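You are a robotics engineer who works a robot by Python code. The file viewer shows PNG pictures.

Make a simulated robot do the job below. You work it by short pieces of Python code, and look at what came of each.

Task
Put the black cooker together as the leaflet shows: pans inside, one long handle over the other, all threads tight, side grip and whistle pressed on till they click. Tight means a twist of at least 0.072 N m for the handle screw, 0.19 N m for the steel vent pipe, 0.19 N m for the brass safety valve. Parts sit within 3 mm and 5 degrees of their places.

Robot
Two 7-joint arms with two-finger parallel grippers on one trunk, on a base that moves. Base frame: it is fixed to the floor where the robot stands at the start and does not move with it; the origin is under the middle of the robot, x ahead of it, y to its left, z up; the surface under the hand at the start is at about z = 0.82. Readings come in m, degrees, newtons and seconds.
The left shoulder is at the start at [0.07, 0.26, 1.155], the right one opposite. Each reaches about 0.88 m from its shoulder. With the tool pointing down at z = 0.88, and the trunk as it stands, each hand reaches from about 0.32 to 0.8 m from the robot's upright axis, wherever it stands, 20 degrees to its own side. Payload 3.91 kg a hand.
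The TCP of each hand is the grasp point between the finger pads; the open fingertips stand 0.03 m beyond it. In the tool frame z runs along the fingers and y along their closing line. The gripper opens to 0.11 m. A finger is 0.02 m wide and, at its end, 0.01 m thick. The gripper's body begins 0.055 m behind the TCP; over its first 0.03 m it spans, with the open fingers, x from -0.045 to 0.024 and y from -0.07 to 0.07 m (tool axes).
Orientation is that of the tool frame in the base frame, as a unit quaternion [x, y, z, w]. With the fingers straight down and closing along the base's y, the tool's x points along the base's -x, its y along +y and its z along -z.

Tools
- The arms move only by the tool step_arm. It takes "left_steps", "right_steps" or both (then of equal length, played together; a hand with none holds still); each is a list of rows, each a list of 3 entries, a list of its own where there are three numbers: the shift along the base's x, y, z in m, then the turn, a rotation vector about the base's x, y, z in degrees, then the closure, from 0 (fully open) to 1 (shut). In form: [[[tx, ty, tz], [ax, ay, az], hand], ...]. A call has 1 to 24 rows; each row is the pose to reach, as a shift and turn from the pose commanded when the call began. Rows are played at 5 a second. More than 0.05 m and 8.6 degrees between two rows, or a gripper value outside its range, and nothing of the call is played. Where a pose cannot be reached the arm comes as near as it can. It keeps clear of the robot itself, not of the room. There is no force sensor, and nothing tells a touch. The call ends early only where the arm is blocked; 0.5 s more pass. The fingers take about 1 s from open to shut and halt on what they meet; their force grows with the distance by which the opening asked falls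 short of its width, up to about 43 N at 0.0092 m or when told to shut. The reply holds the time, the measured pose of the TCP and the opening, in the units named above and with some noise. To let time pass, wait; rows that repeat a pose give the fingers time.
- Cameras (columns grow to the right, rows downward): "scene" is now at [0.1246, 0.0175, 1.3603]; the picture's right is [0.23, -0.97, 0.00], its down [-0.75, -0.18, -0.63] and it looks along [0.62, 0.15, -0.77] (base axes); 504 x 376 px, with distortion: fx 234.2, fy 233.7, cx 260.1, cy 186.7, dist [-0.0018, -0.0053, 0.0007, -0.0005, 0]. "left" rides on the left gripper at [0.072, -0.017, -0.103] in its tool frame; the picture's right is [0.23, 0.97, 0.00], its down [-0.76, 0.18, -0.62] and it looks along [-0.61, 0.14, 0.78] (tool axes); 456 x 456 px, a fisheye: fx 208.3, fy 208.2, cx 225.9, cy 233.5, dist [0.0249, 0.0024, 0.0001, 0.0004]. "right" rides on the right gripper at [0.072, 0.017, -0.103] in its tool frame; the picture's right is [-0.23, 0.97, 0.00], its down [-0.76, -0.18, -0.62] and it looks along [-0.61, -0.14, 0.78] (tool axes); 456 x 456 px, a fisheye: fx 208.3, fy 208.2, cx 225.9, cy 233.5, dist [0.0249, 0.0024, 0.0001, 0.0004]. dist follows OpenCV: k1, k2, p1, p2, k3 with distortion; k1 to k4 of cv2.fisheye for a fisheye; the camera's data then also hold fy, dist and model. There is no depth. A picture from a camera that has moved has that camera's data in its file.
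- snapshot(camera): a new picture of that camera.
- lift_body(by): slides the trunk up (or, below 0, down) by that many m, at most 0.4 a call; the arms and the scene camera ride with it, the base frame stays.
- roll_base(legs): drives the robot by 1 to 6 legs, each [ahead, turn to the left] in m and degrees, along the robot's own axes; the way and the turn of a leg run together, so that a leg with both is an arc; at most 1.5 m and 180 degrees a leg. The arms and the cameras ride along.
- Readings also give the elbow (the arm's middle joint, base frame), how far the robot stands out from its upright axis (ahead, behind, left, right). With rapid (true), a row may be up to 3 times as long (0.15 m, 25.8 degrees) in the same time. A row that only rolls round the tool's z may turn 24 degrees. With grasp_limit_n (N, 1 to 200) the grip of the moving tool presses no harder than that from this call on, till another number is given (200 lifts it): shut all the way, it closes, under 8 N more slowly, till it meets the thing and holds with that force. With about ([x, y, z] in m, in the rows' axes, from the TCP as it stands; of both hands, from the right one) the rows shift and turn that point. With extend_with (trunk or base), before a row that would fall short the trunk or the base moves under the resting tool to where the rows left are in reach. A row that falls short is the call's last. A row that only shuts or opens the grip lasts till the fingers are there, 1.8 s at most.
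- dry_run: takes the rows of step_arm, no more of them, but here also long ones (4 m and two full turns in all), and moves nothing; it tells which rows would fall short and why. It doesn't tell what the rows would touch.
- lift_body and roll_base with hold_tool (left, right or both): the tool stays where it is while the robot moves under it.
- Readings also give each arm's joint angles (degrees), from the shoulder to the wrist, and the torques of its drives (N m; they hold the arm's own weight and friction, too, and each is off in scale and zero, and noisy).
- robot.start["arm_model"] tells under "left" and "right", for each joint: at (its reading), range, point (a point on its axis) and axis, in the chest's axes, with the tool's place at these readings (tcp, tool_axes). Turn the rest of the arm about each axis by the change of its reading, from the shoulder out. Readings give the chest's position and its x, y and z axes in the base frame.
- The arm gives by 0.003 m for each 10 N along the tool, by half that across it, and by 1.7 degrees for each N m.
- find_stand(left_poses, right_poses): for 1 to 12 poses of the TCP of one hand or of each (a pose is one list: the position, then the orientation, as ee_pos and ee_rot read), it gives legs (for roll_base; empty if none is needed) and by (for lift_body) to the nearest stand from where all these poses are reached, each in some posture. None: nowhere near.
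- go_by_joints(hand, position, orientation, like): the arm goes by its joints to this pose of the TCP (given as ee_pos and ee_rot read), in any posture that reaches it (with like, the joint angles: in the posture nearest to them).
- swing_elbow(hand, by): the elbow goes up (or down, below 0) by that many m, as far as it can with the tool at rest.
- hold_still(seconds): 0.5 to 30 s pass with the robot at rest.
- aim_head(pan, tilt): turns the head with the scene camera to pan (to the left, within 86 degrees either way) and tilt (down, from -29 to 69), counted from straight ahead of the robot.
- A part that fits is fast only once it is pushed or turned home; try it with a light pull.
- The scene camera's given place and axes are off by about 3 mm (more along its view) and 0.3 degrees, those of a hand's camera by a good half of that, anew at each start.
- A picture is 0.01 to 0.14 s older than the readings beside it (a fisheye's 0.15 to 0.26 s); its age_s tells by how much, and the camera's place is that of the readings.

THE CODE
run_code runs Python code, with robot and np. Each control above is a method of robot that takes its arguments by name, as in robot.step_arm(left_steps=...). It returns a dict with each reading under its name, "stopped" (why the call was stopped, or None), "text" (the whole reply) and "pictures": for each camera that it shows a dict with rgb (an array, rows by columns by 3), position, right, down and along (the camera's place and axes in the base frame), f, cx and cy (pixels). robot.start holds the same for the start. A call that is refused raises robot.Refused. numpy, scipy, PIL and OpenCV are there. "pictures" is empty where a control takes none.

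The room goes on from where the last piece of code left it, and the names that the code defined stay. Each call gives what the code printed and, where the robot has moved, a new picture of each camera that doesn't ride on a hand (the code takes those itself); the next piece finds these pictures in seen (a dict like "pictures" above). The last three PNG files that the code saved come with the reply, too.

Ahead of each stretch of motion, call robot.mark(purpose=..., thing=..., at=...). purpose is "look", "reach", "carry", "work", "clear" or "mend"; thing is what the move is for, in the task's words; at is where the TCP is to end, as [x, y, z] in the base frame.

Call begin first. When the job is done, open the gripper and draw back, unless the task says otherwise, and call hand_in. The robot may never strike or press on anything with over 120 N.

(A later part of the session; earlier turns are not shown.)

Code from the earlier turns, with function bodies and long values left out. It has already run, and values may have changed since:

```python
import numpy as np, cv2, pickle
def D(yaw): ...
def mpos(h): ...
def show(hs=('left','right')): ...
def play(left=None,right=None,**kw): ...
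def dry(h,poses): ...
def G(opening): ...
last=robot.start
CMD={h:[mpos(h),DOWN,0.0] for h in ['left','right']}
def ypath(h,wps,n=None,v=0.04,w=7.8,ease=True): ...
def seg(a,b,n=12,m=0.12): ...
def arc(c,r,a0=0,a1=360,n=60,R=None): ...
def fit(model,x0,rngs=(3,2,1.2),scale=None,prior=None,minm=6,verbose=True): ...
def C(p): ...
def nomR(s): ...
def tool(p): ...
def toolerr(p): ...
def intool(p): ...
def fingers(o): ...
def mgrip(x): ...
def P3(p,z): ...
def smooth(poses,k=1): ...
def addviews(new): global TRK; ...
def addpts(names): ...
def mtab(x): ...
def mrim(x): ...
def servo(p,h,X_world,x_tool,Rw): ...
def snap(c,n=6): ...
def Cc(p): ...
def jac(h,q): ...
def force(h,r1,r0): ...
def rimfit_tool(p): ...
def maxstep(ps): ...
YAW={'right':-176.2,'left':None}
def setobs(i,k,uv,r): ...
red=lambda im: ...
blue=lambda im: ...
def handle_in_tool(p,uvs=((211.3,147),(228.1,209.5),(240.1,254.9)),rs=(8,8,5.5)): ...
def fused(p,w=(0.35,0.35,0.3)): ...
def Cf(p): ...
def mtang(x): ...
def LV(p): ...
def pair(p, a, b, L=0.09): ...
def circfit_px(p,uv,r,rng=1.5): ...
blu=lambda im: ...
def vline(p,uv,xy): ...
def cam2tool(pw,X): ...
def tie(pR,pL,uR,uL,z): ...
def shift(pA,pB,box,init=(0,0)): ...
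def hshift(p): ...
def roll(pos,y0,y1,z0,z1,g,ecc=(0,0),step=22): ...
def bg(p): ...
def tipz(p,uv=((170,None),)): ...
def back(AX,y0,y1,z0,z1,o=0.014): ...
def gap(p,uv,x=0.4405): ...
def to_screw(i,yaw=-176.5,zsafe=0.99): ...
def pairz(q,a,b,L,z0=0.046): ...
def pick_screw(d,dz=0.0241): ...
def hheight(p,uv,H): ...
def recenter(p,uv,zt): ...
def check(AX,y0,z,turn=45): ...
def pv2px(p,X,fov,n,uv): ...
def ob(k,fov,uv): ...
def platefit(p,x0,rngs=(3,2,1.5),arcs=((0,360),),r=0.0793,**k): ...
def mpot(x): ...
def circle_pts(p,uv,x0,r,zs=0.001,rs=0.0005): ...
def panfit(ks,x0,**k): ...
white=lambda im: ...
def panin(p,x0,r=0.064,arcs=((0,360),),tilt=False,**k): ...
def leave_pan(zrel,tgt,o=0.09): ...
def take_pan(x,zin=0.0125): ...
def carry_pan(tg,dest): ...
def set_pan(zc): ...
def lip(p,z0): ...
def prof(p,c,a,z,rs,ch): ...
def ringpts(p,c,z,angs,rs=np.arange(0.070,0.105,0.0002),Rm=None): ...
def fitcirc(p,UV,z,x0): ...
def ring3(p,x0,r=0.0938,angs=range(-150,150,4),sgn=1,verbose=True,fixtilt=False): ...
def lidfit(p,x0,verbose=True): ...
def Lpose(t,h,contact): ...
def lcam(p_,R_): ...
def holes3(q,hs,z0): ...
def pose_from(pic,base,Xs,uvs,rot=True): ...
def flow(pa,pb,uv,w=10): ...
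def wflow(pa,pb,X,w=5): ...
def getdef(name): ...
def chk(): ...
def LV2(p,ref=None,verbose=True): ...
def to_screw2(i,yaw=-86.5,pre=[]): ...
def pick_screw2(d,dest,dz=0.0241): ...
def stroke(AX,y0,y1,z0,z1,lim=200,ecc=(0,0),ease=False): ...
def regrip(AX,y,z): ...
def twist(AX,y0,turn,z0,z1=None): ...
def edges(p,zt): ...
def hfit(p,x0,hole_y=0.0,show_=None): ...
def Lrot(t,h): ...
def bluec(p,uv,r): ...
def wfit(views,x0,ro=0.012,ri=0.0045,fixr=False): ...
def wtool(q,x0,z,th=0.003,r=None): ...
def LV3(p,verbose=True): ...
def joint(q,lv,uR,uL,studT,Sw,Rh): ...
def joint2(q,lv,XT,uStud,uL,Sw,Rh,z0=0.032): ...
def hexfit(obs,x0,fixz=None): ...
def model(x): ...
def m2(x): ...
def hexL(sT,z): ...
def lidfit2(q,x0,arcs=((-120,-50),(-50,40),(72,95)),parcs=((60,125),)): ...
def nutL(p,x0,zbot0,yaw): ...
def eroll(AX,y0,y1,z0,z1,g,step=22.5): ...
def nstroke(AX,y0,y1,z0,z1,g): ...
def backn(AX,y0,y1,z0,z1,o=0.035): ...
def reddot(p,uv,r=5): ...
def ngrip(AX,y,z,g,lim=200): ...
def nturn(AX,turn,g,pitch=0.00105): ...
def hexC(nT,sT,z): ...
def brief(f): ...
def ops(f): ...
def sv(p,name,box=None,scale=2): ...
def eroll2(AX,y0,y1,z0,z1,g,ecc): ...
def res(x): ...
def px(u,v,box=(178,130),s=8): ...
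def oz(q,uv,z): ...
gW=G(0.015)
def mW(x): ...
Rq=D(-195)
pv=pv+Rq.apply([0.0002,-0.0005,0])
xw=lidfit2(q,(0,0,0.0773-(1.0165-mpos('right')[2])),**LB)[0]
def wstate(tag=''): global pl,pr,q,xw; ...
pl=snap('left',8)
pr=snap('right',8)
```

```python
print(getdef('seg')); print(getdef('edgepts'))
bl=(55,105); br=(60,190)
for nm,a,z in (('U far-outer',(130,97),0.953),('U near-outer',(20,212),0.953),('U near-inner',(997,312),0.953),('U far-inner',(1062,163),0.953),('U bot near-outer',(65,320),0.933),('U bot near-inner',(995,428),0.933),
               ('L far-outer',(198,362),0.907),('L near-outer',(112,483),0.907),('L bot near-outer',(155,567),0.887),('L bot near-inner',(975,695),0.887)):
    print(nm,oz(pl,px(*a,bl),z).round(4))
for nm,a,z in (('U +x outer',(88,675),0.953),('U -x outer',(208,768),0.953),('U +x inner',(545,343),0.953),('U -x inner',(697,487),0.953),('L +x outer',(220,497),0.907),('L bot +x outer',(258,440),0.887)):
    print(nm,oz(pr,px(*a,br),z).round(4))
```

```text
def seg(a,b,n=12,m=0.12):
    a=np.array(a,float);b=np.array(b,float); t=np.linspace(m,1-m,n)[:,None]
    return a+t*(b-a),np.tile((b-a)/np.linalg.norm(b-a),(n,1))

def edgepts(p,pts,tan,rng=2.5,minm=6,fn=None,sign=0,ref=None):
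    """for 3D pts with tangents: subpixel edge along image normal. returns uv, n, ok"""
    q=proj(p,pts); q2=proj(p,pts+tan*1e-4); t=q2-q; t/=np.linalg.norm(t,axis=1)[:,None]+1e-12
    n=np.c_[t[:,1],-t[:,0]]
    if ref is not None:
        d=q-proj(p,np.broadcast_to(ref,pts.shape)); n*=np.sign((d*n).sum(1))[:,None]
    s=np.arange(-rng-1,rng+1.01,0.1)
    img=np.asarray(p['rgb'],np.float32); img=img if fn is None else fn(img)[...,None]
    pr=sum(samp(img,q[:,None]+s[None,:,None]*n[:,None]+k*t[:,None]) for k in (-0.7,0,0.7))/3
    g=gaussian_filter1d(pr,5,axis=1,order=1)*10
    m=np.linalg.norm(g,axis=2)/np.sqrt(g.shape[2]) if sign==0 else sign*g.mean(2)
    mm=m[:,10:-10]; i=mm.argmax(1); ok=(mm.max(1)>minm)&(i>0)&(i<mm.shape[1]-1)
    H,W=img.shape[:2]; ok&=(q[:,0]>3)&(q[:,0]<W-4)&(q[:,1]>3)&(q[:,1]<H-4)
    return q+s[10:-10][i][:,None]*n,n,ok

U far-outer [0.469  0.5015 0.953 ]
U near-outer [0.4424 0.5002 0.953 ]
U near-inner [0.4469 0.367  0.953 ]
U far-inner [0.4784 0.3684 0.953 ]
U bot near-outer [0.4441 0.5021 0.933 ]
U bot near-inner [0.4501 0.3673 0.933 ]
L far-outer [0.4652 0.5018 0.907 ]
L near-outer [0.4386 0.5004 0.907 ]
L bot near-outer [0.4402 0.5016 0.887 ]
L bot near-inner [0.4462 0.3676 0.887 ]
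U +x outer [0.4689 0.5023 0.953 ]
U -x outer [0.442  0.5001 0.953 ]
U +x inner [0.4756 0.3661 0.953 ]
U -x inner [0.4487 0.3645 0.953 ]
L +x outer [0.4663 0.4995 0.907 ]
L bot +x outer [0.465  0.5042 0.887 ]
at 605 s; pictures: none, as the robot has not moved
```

```python
def boxpts(cx,cy,zt,th,L,Wd,H):
    u=np.array([np.cos(np.radians(th)),np.sin(np.radians(th)),0]); v=np.array([u[1],-u[0],0]) # v ~ +x
    c=np.array([cx,cy,zt])
    return lambda a,b,h: c+a*L/2*u+b*Wd/2*v-h*np.array([0,0,H])
def shiftcam(p,d):
    r=dict(p); r['position']=np.array(p['position'])+d; return r
def mH(x,pl_,pr_):
    L,Wd,H=x[8:11]
    U=boxpts(*x[0:4],L,Wd,H); Lo=boxpts(*x[4:8],L,Wd,H)
    out=[(pl_,)+seg(U(1,1,0),U(-0.45,1,0),20,0.04),(pl_,)+seg(U(1,-1,0),U(-1,-1,0),24,0.04,)+({'minm':2},),(pl_,)+seg(U(1,-1,1),U(-1,-1,1),24,0.04),(pl_,)+seg(U(1,-1,0),U(1,1,0),6,0.25)+({'minm':2},),(pl_,)+seg(U(1,-1,0),U(1,-1,1),6,0.25),
         (pl_,)+seg(U(-1,-1,0),U(-1,1,0),6,0.2),
         (pl_,)+seg(Lo(1,1,0),Lo(-1,1,0),24,0.04),(pl_,)+seg(Lo(1,-1,1),Lo(-1,-1,1),24,0.04),(pl_,)+seg(Lo(1,-1,0),Lo(1,1,0),6,0.2),(pl_,)+seg(Lo(1,-1,0),Lo(1,-1,1),6,0.25)]
    if pr_ is not None:
        r=shiftcam(pr_,x[11:14])
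        out+=[(r,)+seg(U(1,1,0),U(-1,1,0),24,0.04)+({'minm':2},),(r,)+seg(U(0.4,-1,0),U(-1,-1,0),20,0.04),(r,)+seg(U(1,-1,0),U(1,1,0),6,0.2)+({'minm':2},),(r,)+seg(U(-1,-1,0),U(-1,1,0),6,0.2)+({'minm':2},),
              (r,)+seg(U(0.3,1,1),U(-1,1,1),16,0.06)+({'minm':2},),(r,)+seg(Lo(1,1,0),Lo(-0.4,1,0),18,0.06)+({'minm':2},),(r,)+seg(Lo(1,1,1),Lo(-0.4,1,1),18,0.06),(r,)+seg(Lo(1,1,0),Lo(1,1,1),4,0.3)]
    return out
x0=[0.459,0.434,0.953,92.9,0.456,0.434,0.907,93,0.135,0.027,0.019,0,0,0]
pri=[1,1,1,10,1,1,1,10,0.0005,1,1,0.002,0.002,0.002]
xh=fit(lambda x:mH(x,pl,pr),x0,rngs=(2.5,2,1.5,1.2),prior=pri)
def rep(xh):
    print(np.round(xh,4))
    U=boxpts(*xh[0:4],*xh[8:11]); Lo=boxpts(*xh[4:8],*xh[8:11])
    for nm,a in (('outer',1),('mid',0),('inner',-1)): print(nm,((U(a,0,0)-Lo(a,0,0))*1000).round(2))
    print('dtheta',xh[3]-xh[7])
rep(xh)
```

```text
19/20:-0.01~0.20 24/24:-0.00~0.13 24/24:0.00~0.13 5/6:-0.35~0.12 6/6:-0.12~0.15 6/6:0.16~0.35 24/24:0.11~0.11 24/24:-0.10~0.15 6/6:-0.11~0.05 6/6:-0.16~0.13 23/24:-0.02~0.29 20/20:0.08~0.06 6/6:0.08~0.04 6/6:-0.01~0.08 16/16:-0.09~0.08 17/18:-0.00~0.19 18/18:-0.01~0.09 4/4:0.48~0.07
[ 4.57700e-01  4.32800e-01  9.53600e-01  9.21795e+01  4.54000e-01
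  4.32100e-01  9.08600e-01  9.25467e+01  1.35200e-01  2.74000e-02
  1.84000e-02 -2.20000e-03  1.10000e-03 -6.00000e-04]
outer [ 4.07  0.71 44.93]
mid [ 3.64  0.69 44.93]
inner [ 3.21  0.67 44.93]
dtheta -0.367190480591816
at 605 s; pictures: none, as the robot has not moved
```

```python
sv(pr,'a.png',(60,30,400,300),3.6); sv(pl,'b.png',(150,90,390,310),5)
psn=snap('scene',8); sv(psn,'c.png',(140,165,285,255),8)
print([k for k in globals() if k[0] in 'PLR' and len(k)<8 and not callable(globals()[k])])
```

```text
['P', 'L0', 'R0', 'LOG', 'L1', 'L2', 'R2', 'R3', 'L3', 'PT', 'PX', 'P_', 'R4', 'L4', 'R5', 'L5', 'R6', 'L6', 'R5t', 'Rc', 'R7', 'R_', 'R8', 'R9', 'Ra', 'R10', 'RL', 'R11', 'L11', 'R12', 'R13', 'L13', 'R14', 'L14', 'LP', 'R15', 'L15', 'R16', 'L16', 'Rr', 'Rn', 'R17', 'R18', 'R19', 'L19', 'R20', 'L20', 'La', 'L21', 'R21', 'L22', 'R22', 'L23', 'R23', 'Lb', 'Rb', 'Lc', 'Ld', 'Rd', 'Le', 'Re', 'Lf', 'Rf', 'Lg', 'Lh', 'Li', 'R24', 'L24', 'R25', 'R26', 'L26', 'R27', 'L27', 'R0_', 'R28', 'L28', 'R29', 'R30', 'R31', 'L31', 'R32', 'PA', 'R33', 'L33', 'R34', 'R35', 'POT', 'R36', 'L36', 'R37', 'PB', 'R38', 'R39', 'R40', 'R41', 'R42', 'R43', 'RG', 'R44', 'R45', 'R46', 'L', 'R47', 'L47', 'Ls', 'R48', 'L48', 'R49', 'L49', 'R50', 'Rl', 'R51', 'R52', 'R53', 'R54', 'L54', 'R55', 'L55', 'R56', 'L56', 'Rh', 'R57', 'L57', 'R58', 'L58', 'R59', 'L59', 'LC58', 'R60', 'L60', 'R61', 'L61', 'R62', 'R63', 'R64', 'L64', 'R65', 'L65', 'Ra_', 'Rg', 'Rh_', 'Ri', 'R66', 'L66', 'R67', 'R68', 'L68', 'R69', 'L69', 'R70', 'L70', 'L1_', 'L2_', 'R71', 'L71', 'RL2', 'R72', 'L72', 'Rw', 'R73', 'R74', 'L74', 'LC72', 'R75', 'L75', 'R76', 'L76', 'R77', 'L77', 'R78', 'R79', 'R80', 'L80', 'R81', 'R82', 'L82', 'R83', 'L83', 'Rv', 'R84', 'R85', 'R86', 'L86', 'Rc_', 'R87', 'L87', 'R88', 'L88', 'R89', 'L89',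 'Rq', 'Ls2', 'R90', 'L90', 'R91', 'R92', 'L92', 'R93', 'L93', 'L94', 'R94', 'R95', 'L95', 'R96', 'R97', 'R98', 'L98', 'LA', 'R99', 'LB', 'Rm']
at 605 s; pictures: a.png, b.png, c.png
```

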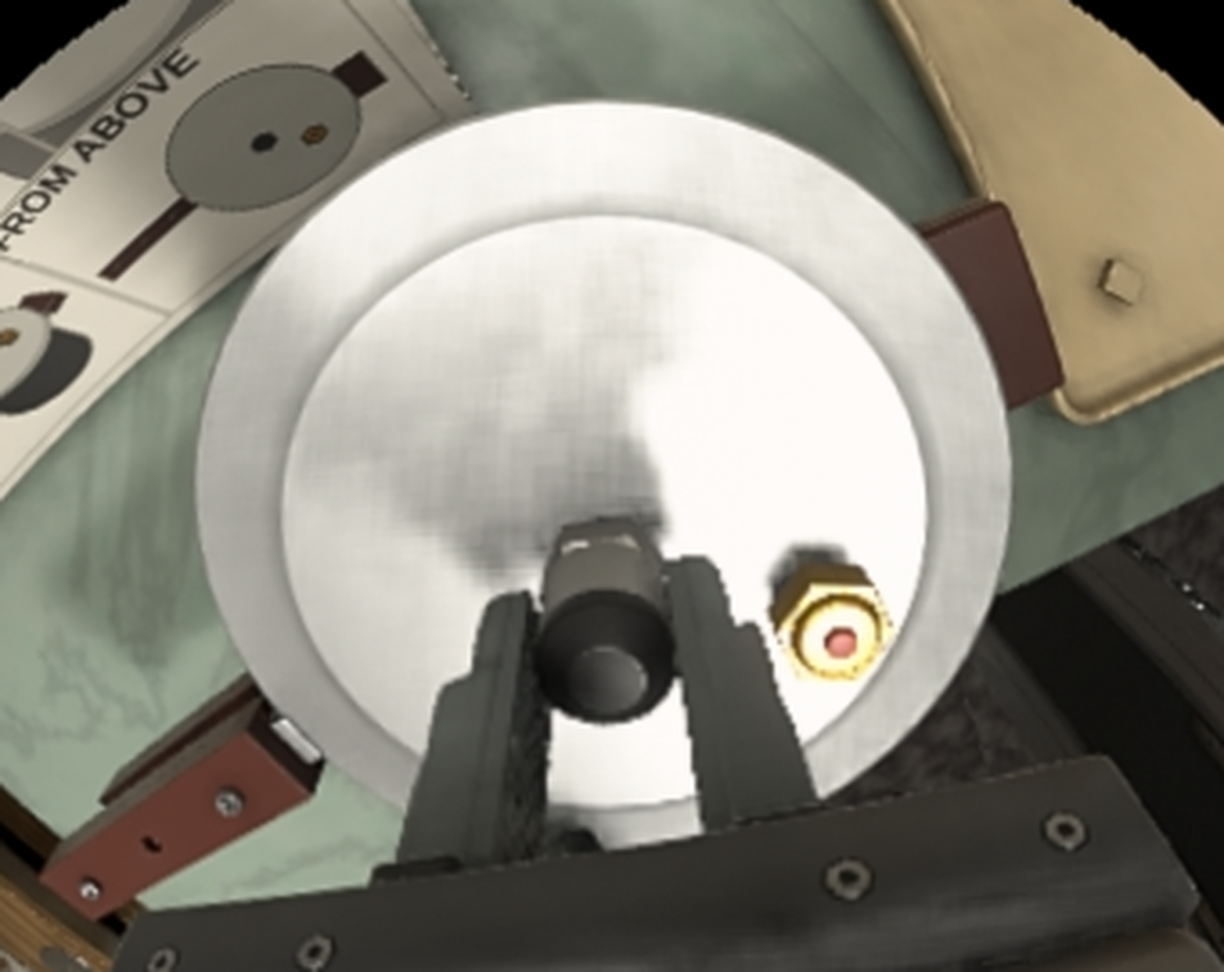

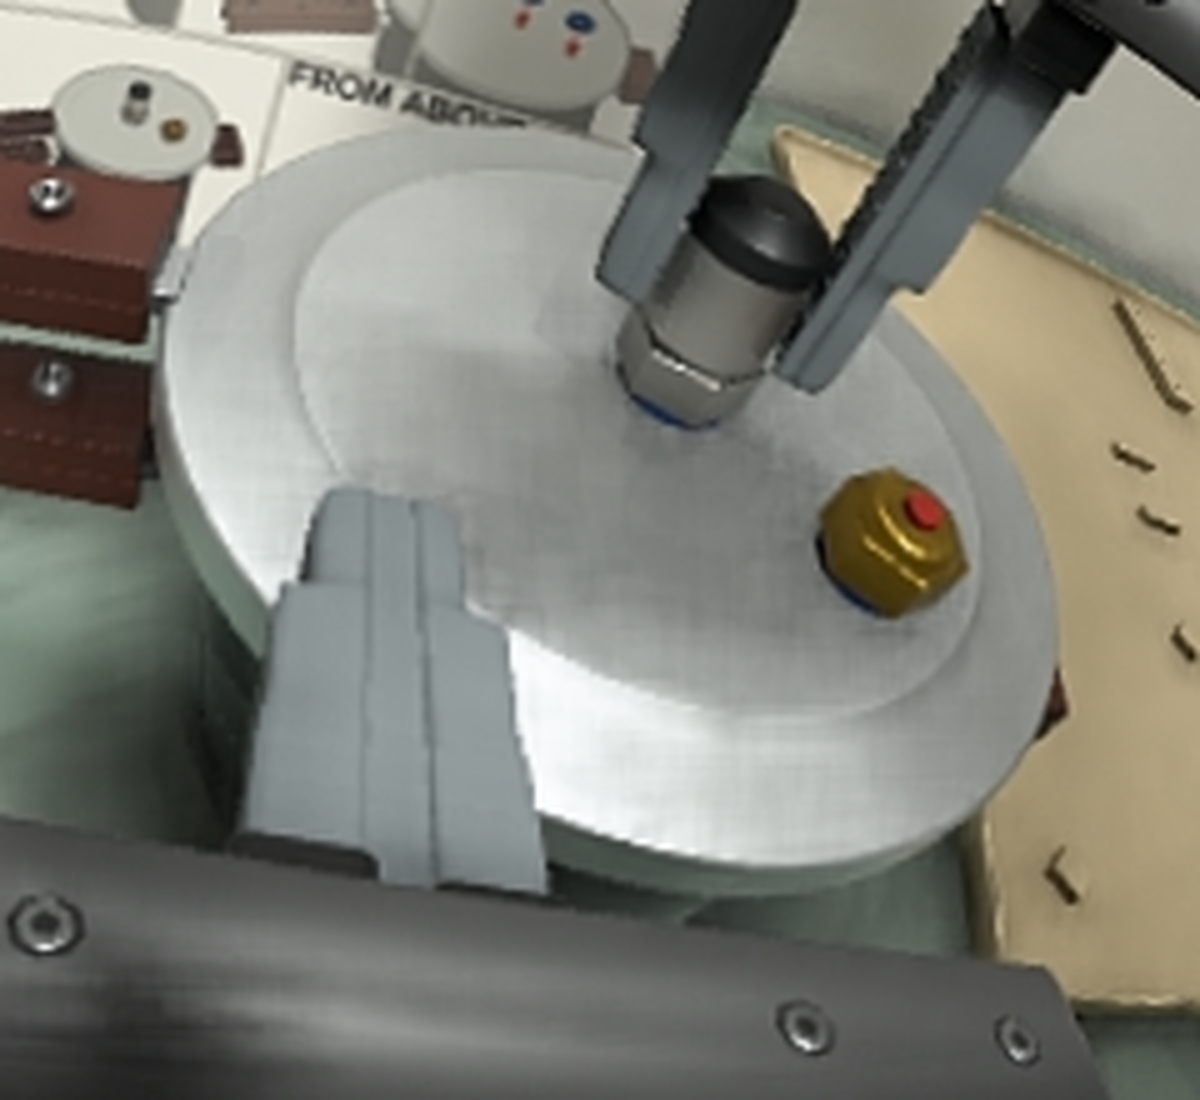

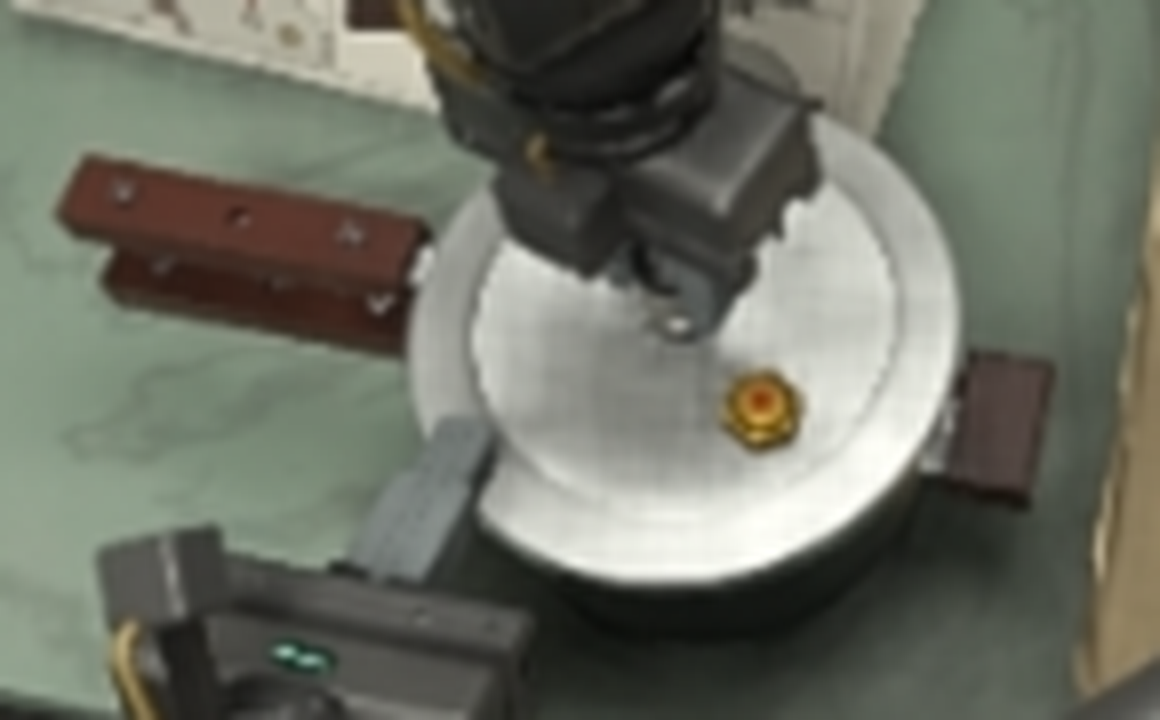

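```python
for nm,a in (('far+x',(1003,205)),('far-x',(1063,385)),('+x near',(925,237)),('-x near',(1010,405))):
    print(nm,[oz(pr,px(*a,(60,30),3.6),z).round(4) for z in (0.905,)])
for a in ((968,352),(1055,366),(1030,493),(945,478)): print([oz(psn,px(*a,(140,165),8),z).round(4) for z in (0.905,)])
def mLid(x):
    r=shiftcam(pr,xh[11:14])
    c=np.array([x[0],x[1],x[2]-0.0015]); c2=np.array(x[:3])
    return [(r,)+arc(c,0.1005,-120,70,60),(r,)+arc(c2,0.0769,-100,100,60)+({'minm':3},),(pl,)+arc(c,0.1005,20,75,20)+({'minm':3},),(pl,)+arc(c,0.1005,-115,-45,24)+({'minm':3},),(pl,)+arc(c,0.1005,185,225,16)+({'minm':3},),(pl,)+arc(c,0.1005,100,130,12)+({'minm':3},)]
xl=fit(mLid,[0.464,0.265,0.942],rngs=(3,2,1.2)); print(xl)
xlr=fit(lambda x:mLid(x)[:2],xl,rngs=(3,2,1.2)); print(xlr)
xll=fit(lambda x:mLid(x)[2:],xl,rngs=(3,2,1.2)); print(xll)
for nm,i in (('upper',0),('lower',4)):
    cx,cy,z,th=xh[i:i+4]; print(nm,'line x at lid y',cx+(xl[1]-cy)/np.tan(np.radians(th)),'dist',np.hypot(cx-xl[0],cy-xl[1]),'bearing',np.degrees(np.arctan2(cy-xl[1],cx-xl[0])))
```

```text
far+x [array([0.4974, 0.1318, 0.905 ])]
far-x [array([0.444 , 0.1292, 0.905 ])]
+x near [array([0.4963, 0.1561, 0.905 ])]
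-x near [array([0.4443, 0.1474, 0.905 ])]
[array([0.5025, 0.1674, 0.905 ])]
[array([0.5049, 0.1336, 0.905 ])]
[array([0.4518, 0.1311, 0.905 ])]
[array([0.4499, 0.1629, 0.905 ])]
60/60:-0.09~0.20 60/60:0.04~0.09 0/20:0.00~0.00 23/24:0.22~0.46 7/16:0.10~0.75 2/12:0.92~0.19
[0.46243741 0.26501196 0.94023328]
60/60:-0.10~0.20 60/60:0.10~0.09
[0.46246633 0.26502628 0.9401163 ]
19/20:-0.17~0.32 24/24:0.06~0.20 7/16:-0.19~0.50 7/12:0.39~0.61
[0.46411129 0.26673536 0.94157455]
upper line x at lid y 0.46404582436153347 dist 0.16785493901239515 bearing 91.63089524374067
lower line x at lid y 0.46145192465225615 dist 0.16730746086448725 bearing 92.8838707267045
at 605 s; pictures: none, as the robot has not moved
```

```python
g=G(0.05); yH=-267.3
pH=np.array([0.4572,0.440,0])
first=[(P3(pv,0.9925),Rq,gW),(P3(pv,0.992),Rq,G(0.034)),(P3(pv,0.994),Rq,G(0.044)),(P3(pv,1.008),Rq,g),(P3(pv+[0,0.001,0],1.028),Rq,g),(P3(pv+[0,0.008,0],1.038),D(-199),g)]
sv_=list(CMD['right']); CMD['right']=list(first[-1]); YAW['right']=-199
ps,y=ypath('right',[((0.462,0.33,1.04),-222,g),((0.459,0.40,1.025),-250,g),(P3(pH,1.0),yH,g)],v=0.04,ease=False)
CMD['right']=sv_; YAW['right']=-195
ps=first+smooth(ps,1)+[(P3(pH,z),D(yH),g) for z in (0.975,0.95,0.934,0.929)]
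pL0,RLc=CMD['left'][0].copy(),CMD['left'][1]
pLn=pL0+[-0.025,0.012,0.03]
ls=[(pL0,RLc,1.0)]*3+[(pL0+[0,0,0.005],RLc,1.0),(pL0+[-0.005,0.002,0.015],RLc,1.0),(pL0+[-0.017,0.008,0.025],RLc,1.0),(pLn,RLc,1.0)]
print(len(ps),maxstep(ps)); d=dry('right',ps); d2=dry('left',ls); print(d,d2); print(np.array([q[0] for q in ps]).round(3))
```

```text
19 (np.float64(0.025), 7.6)
every row is in reach every row is in reach
[[0.465 0.266 0.992]
 [0.465 0.266 0.992]
 [0.465 0.266 0.994]
 [0.465 0.266 1.008]
 [0.465 0.267 1.028]
 [0.465 0.274 1.038]
 [0.464 0.292 1.039]
 [0.463 0.311 1.039]
 [0.462 0.33  1.039]
 [0.461 0.348 1.036]
 [0.46  0.367 1.032]
 [0.46  0.386 1.027]
 [0.459 0.405 1.021]
 [0.458 0.422 1.011]
 [0.457 0.44  1.   ]
 [0.457 0.44  0.975]
 [0.457 0.44  0.95 ]
 [0.457 0.44  0.934]
 [0.457 0.44  0.929]]
at 605 s; pictures: scene
```

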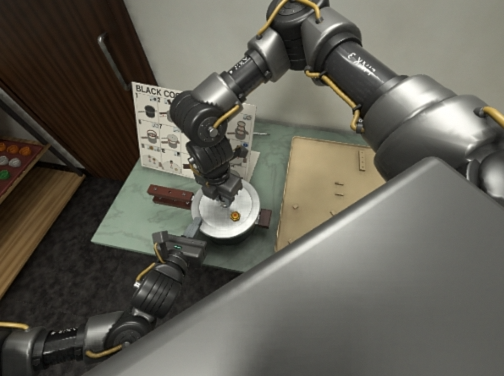

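```python
robot.mark(purpose="clear",thing="whistle",at=[float(v) for v in ps[5][0]])
ls2=(ls+[ls[-1]]*30)[:len(ps)]
robot.mark(purpose="mend",thing="long handles",at=[0.4572,0.44,0.929])
play(right=ps,left=ls2); YAW['right']=yH
show()
pl=snap('left',6); pr=snap('right',6)
sv(pr,'a.png'); sv(pl,'b.png')
```

```text
left pos [0.3475 0.3294 0.9888] err(mm) [-0.2 -0.4  1. ] rerr [ 0.27 -0.31 -0.08] yaw -177.7 open 0.0003
   q [44.5, 27.5, -117.5, 124.6, 58.5, -45.1, -156.6] tq [12.88, 1.65, 4.98, 6.33, 0.68, 0.87, 0.07]
right pos [0.4578 0.4391 0.9288] err(mm) [ 0.6 -0.9 -0.2] rerr [-0.33  0.15 -0.43] yaw 92.3 open 0.0502
   q [81.9, -9.7, -116.5, 57.1, -64.7, 6.7, 114.0] tq [23.28, -0.47, 5.37, -1.19, 0.18, 0.14, 0.26]
   t 609.7 stopped None chest [0.085, 0.0368, 1.3575] base [0.0864, 0.0341, 46.4]
at 610 s; pictures: scene, a.png, b.png
```

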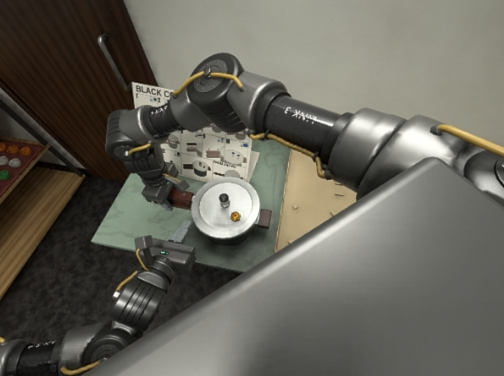

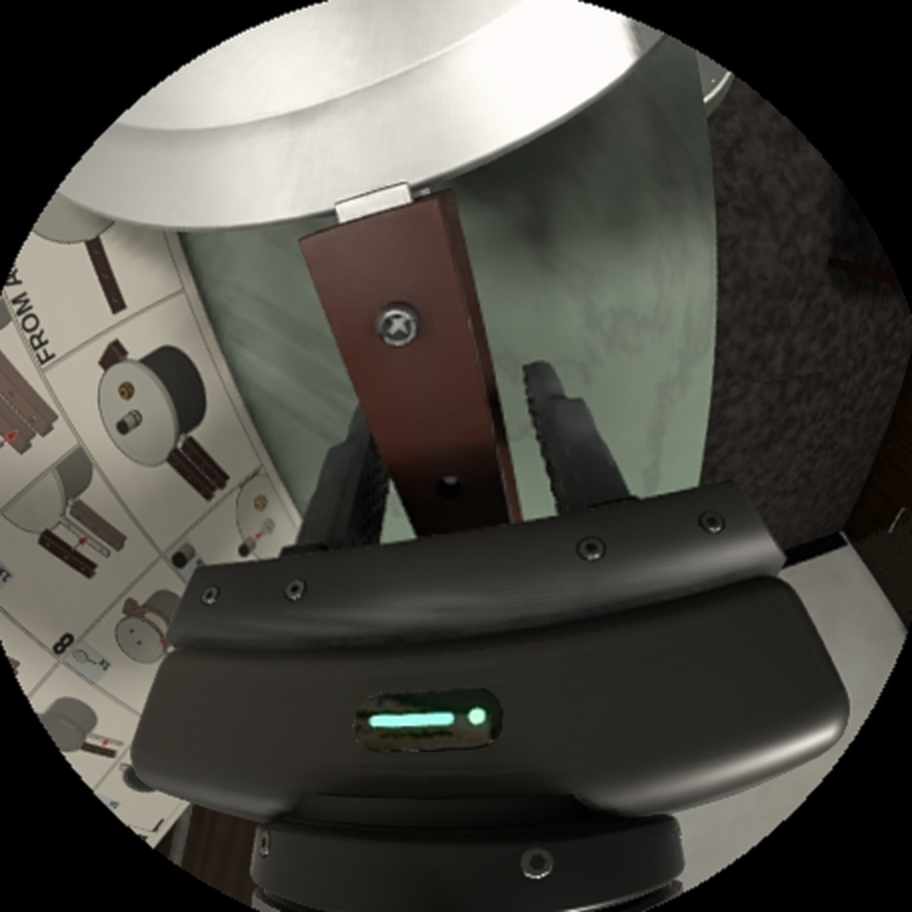

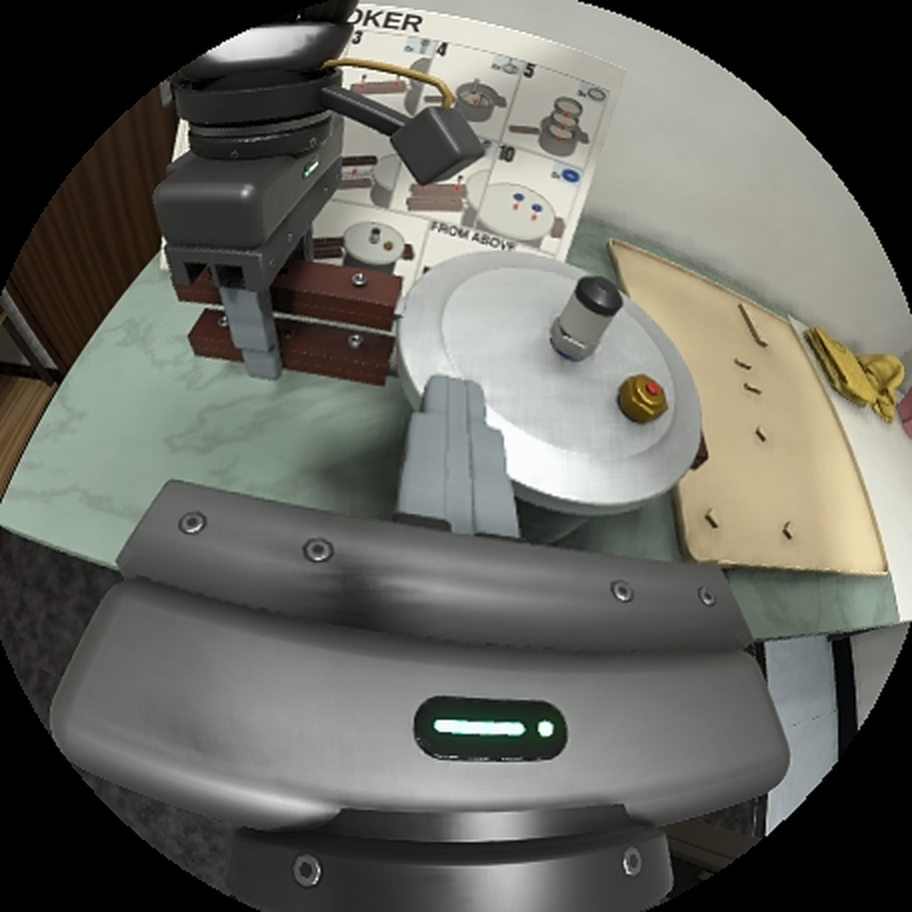

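```python
q=intool(pr)
sv(pr,'a.png',(140,80,290,280),5)
zU=mpos('right')[2]-0.9536
def mT(x):
    # x: y offset at x=0, slope, z top ; width fixed
    f=lambda xx,b,h: np.array([xx,x[0]+x[1]*xx+b*0.0137,x[2]+h])
    return [(q,)+seg(f(0.07,-1,0),f(0.0,-1,0),24,0.02)+({'minm':3},),(q,)+seg(f(0.07,1,0),f(0.0,1,0),24,0.02)+({'minm':1.5},)]
for nm,a in (('tl',(300,240)),('tr',(440,195)),('bl',(420,535)),('br',(505,520))): print(nm,(oz(q,(a[0]/2-.5,a[1]/2-.5),zU)*1000).round(1))
for nm,a in (('tr',(453,192)),('br',(520,520))): print(nm,[(oz(q,(a[0]/2-.5,a[1]/2-.5),zU+d)*1000).round(1) for d in (0.0184,0.045,0.0634)])
xt=fit(mT,[-0.002,0,zU],rngs=(3,2,1.2)); print(xt*1000)
```

```text
tl [ 71.9 -14.9 -24.8]
tr [ 72.3  12.9 -24.8]
bl [-11.3 -14.  -24.8]
br [-10.8  10.8 -24.8]
tr [array([72. , 15.4, -6.4]), array([71.5, 15.4, 20.2]), array([71.2, 15.4, 38.6])]
br [array([-31.3,  14.9,  -6.4]), array([-59.4,  14.8,  20.2]), array([-78.8,  14.7,  38.6])]
23/24:0.01~0.30 14/24:0.04~0.52
[ -1.39723375  -0.91360957 -25.26263977]
at 610 s; pictures: a.png
```

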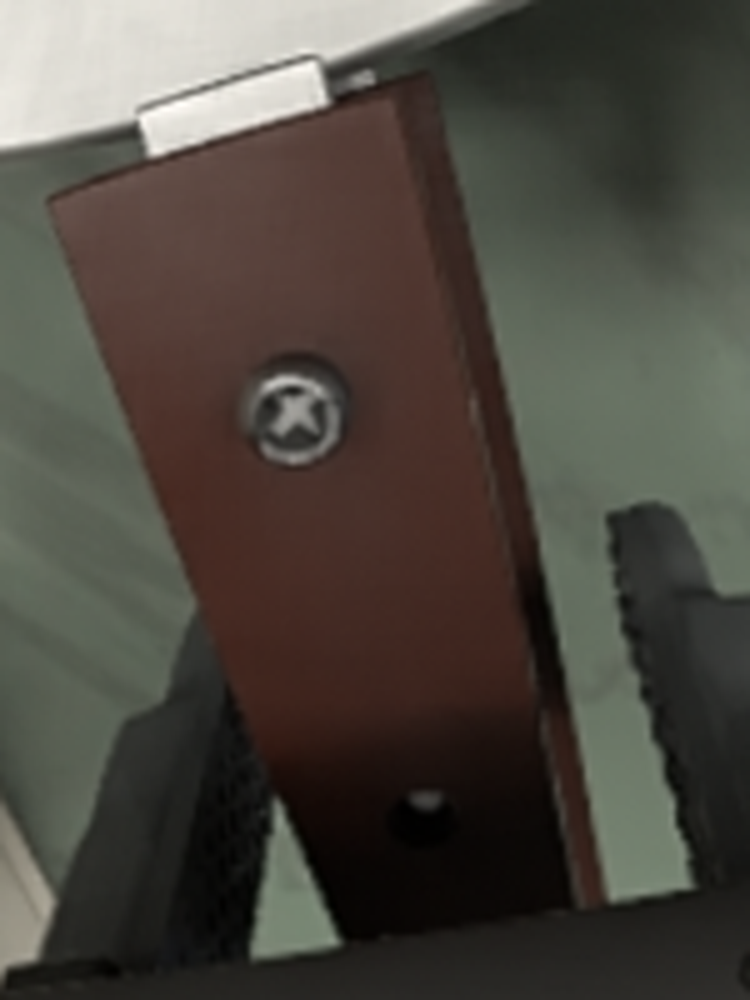

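```python
RH=D(yH)
pH2=CMD['right'][0]+RH.apply([0,0.0014,0])
robot.mark(purpose="work",thing="long handles",at=[float(v) for v in pH2])
rH0=last
play(right=[(pH2,RH,G(o)) for o in (0.041,0.034,0.030,0.027,0.0235,0.0235)],grasp_limit_n=16)
show(['right']); print(force('right',last,rH0))
pl=snap('left',6); pr=snap('right',6); q=intool(pr)
sv(pr,'a.png',(140,80,290,280),5); sv(pl,'b.png',(70,110,220,210),7)
xt=fit(mT,[0,0,zU],rngs=(3,2,1.2)); print(xt*1000)
```

```text
right pos [0.4567 0.4394 0.9292] err(mm) [ 0.9 -0.5  0.2] rerr [-0.25  0.24 -0.02] yaw 92.7 open 0.028
   q [81.8, -9.5, -116.3, 57.6, -64.6, 6.3, 114.0] tq [23.12, -0.97, 5.2, -1.55, 0.27, 0.11, 0.26]
   t 612.7 stopped None chest [0.085, 0.0365, 1.3575] base [0.0864, 0.0341, 46.4]
[-0.1  0.6 -0.7]
21/24:-0.08~0.66 21/24:-0.02~0.39
[  0.49064389   5.53420661 -28.17480319]
at 613 s; pictures: scene, a.png, b.png
```

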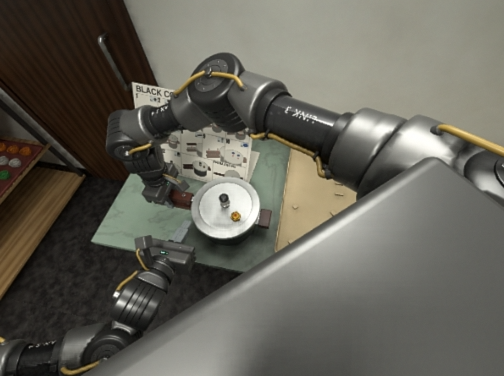

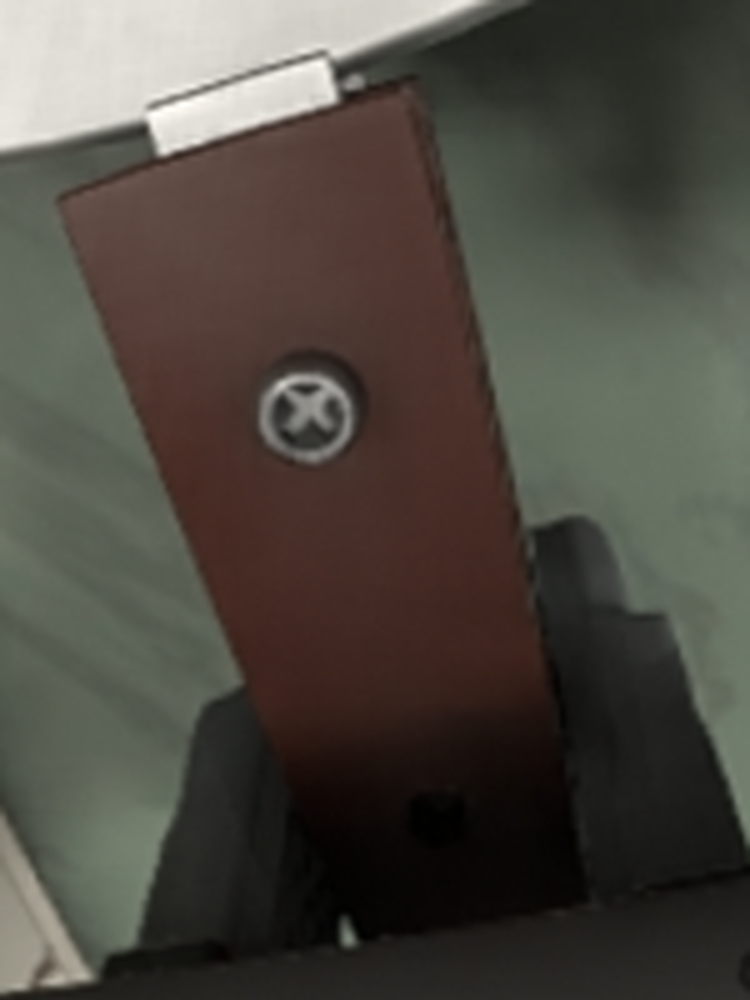

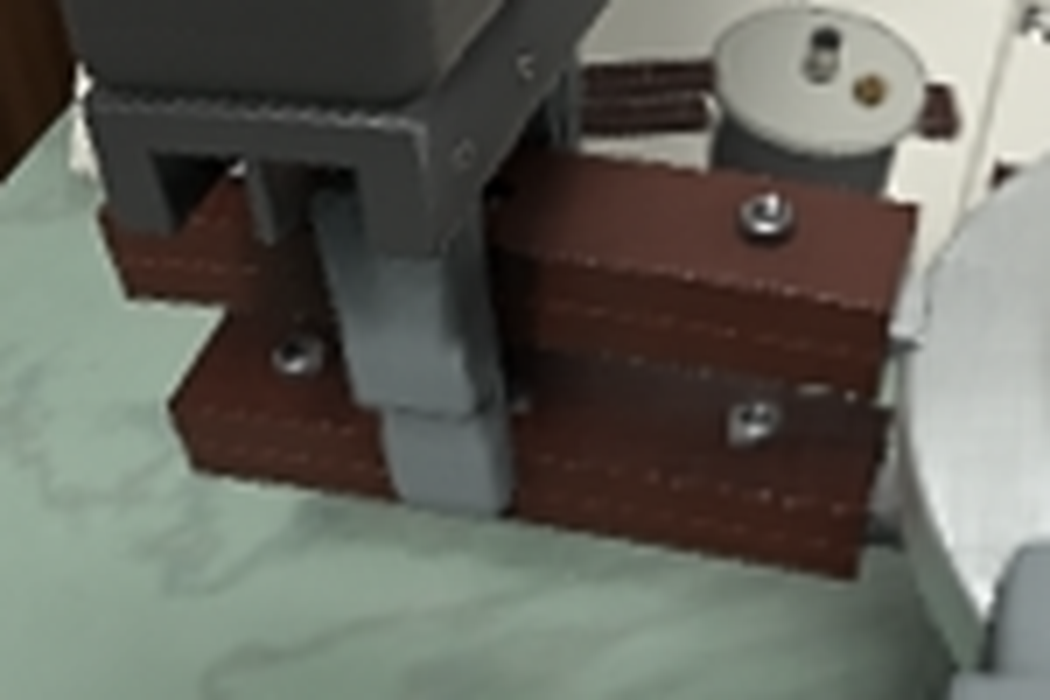

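```python
zU=mpos('right')[2]-0.9536
b=(140,80)
print('U -y inner',(oz(q,px(57,203,b,5),zU)*1000).round(1),'U +y inner',(oz(q,px(402,92,b,5),zU)*1000).round(1),'L +y inner',(oz(q,px(418,78,b,5),zU+0.045)*1000).round(1))
def mT2(x):
    f=lambda xx,y,h: np.array([xx,y,zU+h])
    return [(q,)+seg(f(0.07,x[0],0),f(0.012,x[1],0),24,0.02)+({'minm':3},),(q,)+seg(f(0.068,x[2],0.045),f(0.02,x[3],0.045),24,0.02)+({'minm':3},)]
print(fit(mT2,[-0.0135,-0.0135,0.014,0.014],rngs=(3,2,1.2))*1000)
sv(pr,'a.png',(200,85,260,185),10)
```

```text
U -y inner [ 71.4 -14.5 -24.4] U +y inner [ 72.   13.  -24.4] L +y inner [72.1 13.9 20.6]
24/24:-0.00~0.13 24/24:0.00~0.19
[-14.6670873  -13.92417371  14.17955752  14.08528709]
at 613 s; pictures: a.png
```

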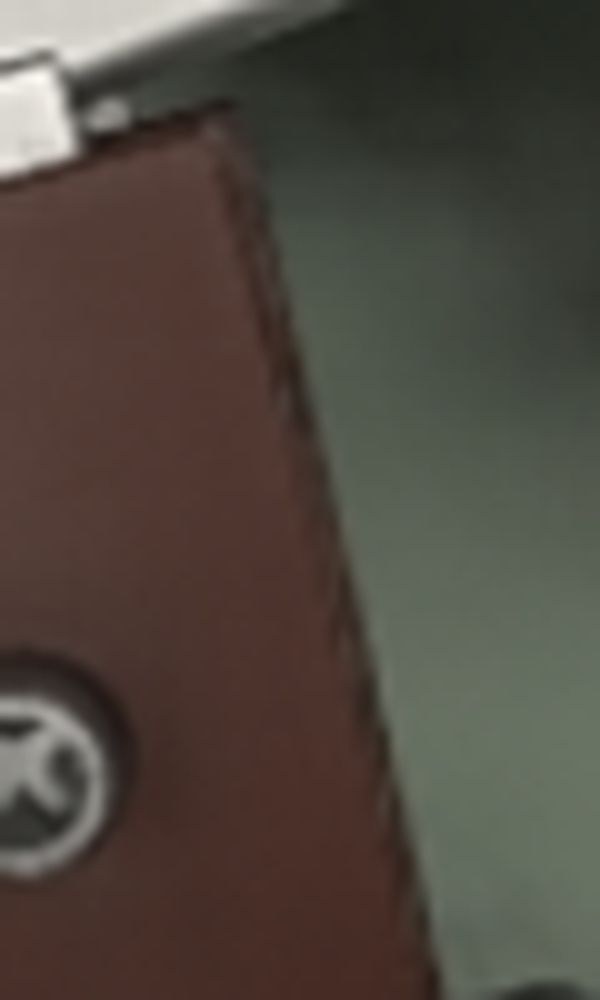

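```python
g=G(0.052)
first=[(pH2,RH,G(0.036)),(pH2,RH,G(0.048)),(P3(pH2,0.938),RH,g),(P3(pH2,0.962),RH,g),(P3(pH2,0.992),RH,g)]
sv_=list(CMD['right']); CMD['right']=list(first[-1])
ps,y=ypath('right',[(P3(pH2+[0.003,-0.012,0],1.03),yH+3,G(0.065)),((0.485,0.35,1.085),yH+18,G(0.09)),((0.53,0.24,1.10),yH+38,0.0),((0.60,0.11,1.08),yH+58,0.0)],v=0.036)
CMD['right']=sv_
ps=first+smooth(ps[1:],1)
print(len(ps),maxstep(ps)); d=dry('right',ps); print(d); print(np.array([q[0] for q in ps]).round(3))
if 'every row' in d and maxstep(ps)[0]<0.049:
    robot.mark(purpose="clear",thing="long handles",at=[0.60,0.11,1.08])
    play(right=ps,grasp_limit_n=200); YAW['right']=y
    show()
    pl=snap('left',8); pr=snap('right',8)
    sv(pr,'a.png'); sv(pl,'b.png',(60,100,380,290),4)
```

```text
17 (np.float64(0.045), 5.9)
every row is in reach
[[0.456 0.44  0.929]
 [0.456 0.44  0.929]
 [0.456 0.44  0.938]
 [0.456 0.44  0.962]
 [0.456 0.44  0.992]
 [0.46  0.423 1.033]
 [0.47  0.396 1.053]
 [0.479 0.368 1.071]
 [0.49  0.338 1.084]
 [0.503 0.306 1.091]
 [0.516 0.274 1.095]
 [0.53  0.242 1.098]
 [0.546 0.211 1.095]
 [0.562 0.181 1.091]
 [0.578 0.151 1.086]
 [0.591 0.127 1.083]
 [0.6   0.11  1.08 ]]
left pos [0.3475 0.3296 0.9886] err(mm) [-0.2 -0.2  0.8] rerr [ 0.36 -0.05 -0.01] yaw -177.9 open 0.0003
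   q [44.5, 27.5, -117.5, 124.5, 58.5, -45.0, -156.6] tq [12.99, 1.32, 5.24, 6.3, 0.69, 0.84, 0.11]
right pos [0.6008 0.1102 1.0776] err(mm) [ 0.8  0.2 -2.4] rerr [0.03 0.11 0.12] yaw 150.8 open 0.1093
   q [109.4, 48.3, -122.4, 128.4, -68.3, -0.5, 61.9] tq [17.25, -2.63, 6.02, -0.89, 0.04, 0.24, 0.28]
   t 616.9 stopped None chest [0.0852, 0.037, 1.358] base [0.0864, 0.0341, 46.4]
at 617 s; pictures: scene, a.png, b.png
```

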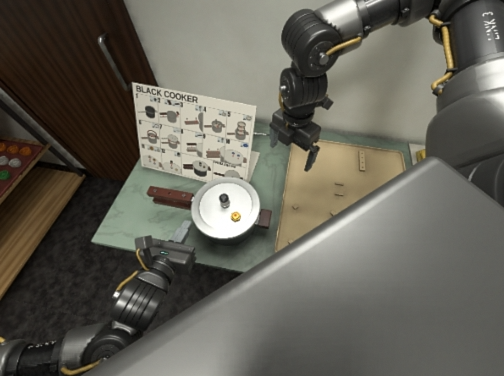

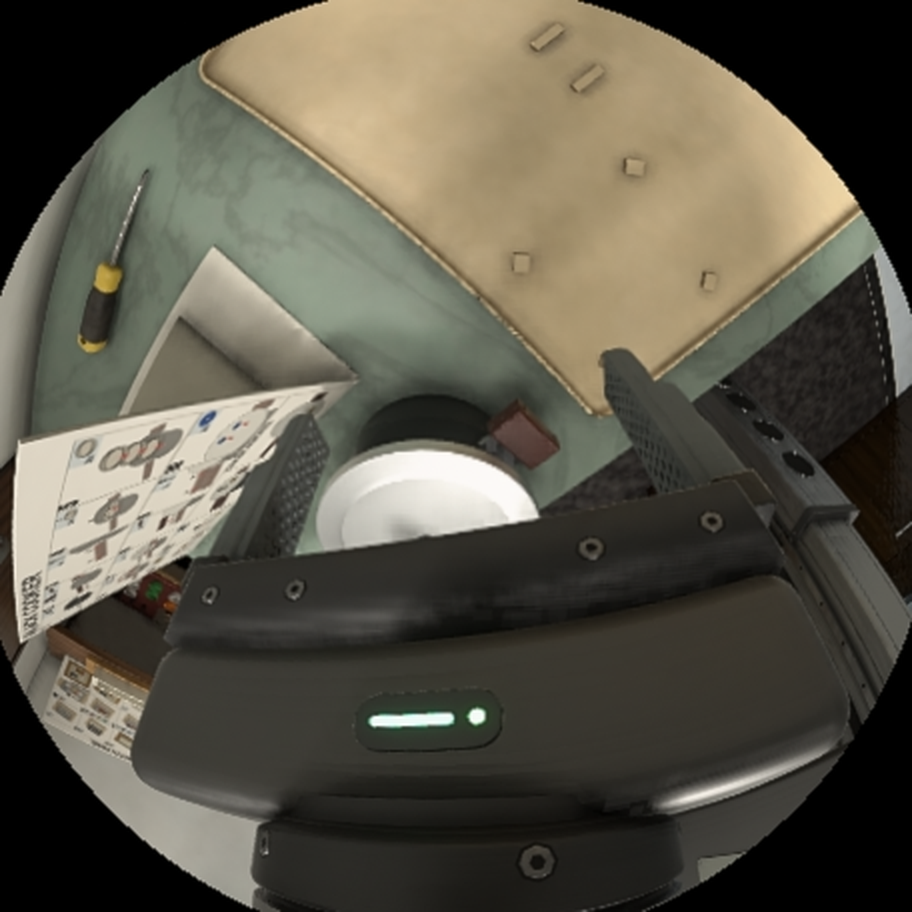

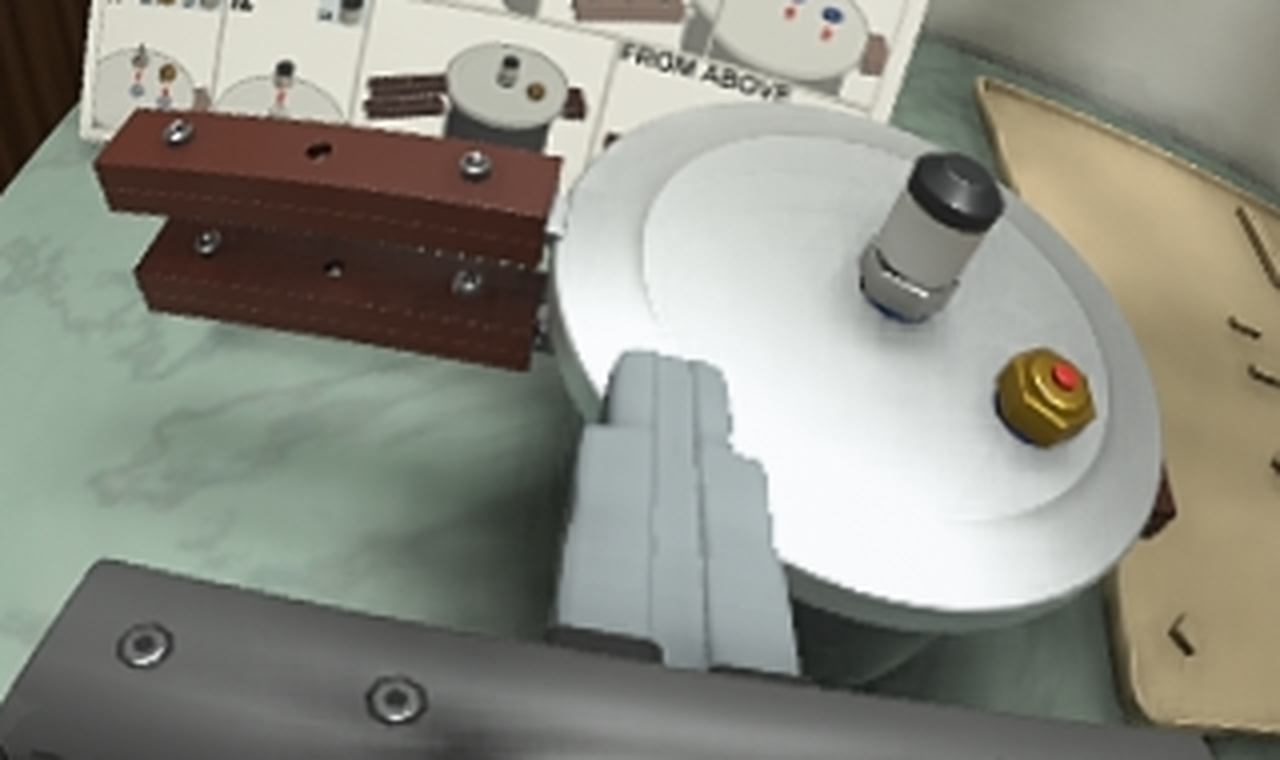

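```python
def mH2(x):
    U=boxpts(x[0],x[1],x[2],x[3],0.1352,0.0274,0.0184); Lo=boxpts(x[4],x[5],x[2]-0.04493,x[6],0.1352,0.0274,0.0184)
    p_=pl
    return [(p_,)+seg(U(1,1,0),U(-0.3,1,0),20,0.04),(p_,)+seg(U(1,-1,0),U(-1,-1,0),24,0.04,)+({'minm':2},),(p_,)+seg(U(1,-1,0),U(1,1,0),6,0.25)+({'minm':2},),(p_,)+seg(U(1,-1,0),U(1,-1,1),6,0.25),(p_,)+seg(U(-1,-1,0),U(-1,1,0),6,0.2),
            (p_,)+seg(U(1,-1,1),U(0.65,-1,1),6,0.1),(p_,)+seg(Lo(1,-1,1),Lo(-1,-1,1),24,0.04),(p_,)+seg(Lo(1,-1,0),Lo(1,0.6,0),6,0.2),(p_,)+seg(Lo(1,-1,0),Lo(1,-1,1),6,0.25),(p_,)+seg(Lo(-1,-1,0),Lo(-1,-1,1),6,0.25)]
x2=fit(mH2,[0.455,0.4328,0.9536,93,0.454,0.4321,92.55],rngs=(2.5,2,1.5,1.2)); print(x2.round(4))
U=boxpts(x2[0],x2[1],x2[2],x2[3],0.1352,0.0274,0.0184); Lo=boxpts(x2[4],x2[5],x2[2]-0.04493,x2[6],0.1352,0.0274,0.0184)
for nm,a in (('outer',1),('mid',0),('inner',-1)): print(nm,((U(a,0,0)-Lo(a,0,0))*1000).round(2))
psn=snap('scene',8); sv(psn,'c.png',(135,165,285,255),8)
sv(pr,'a.png',(145,185,295,285),8); sv(pl,'b.png',(255,125,355,225),8)
```

```text
20/20:-0.10~0.14 24/24:0.10~0.12 6/6:-0.10~0.17 6/6:-0.05~0.11 6/6:0.20~0.40 6/6:0.20~0.16 24/24:0.05~0.17 6/6:0.10~0.06 6/6:-0.20~0.17 6/6:0.15~0.12
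[ 0.4554  0.4353  0.953  92.9862  0.4546  0.4347 92.3362]
outer [3.000e-02 5.400e-01 4.493e+01]
mid [ 0.8   0.57 44.93]
inner [ 1.56  0.61 44.93]
at 617 s; pictures: c.png, a.png, b.png
```

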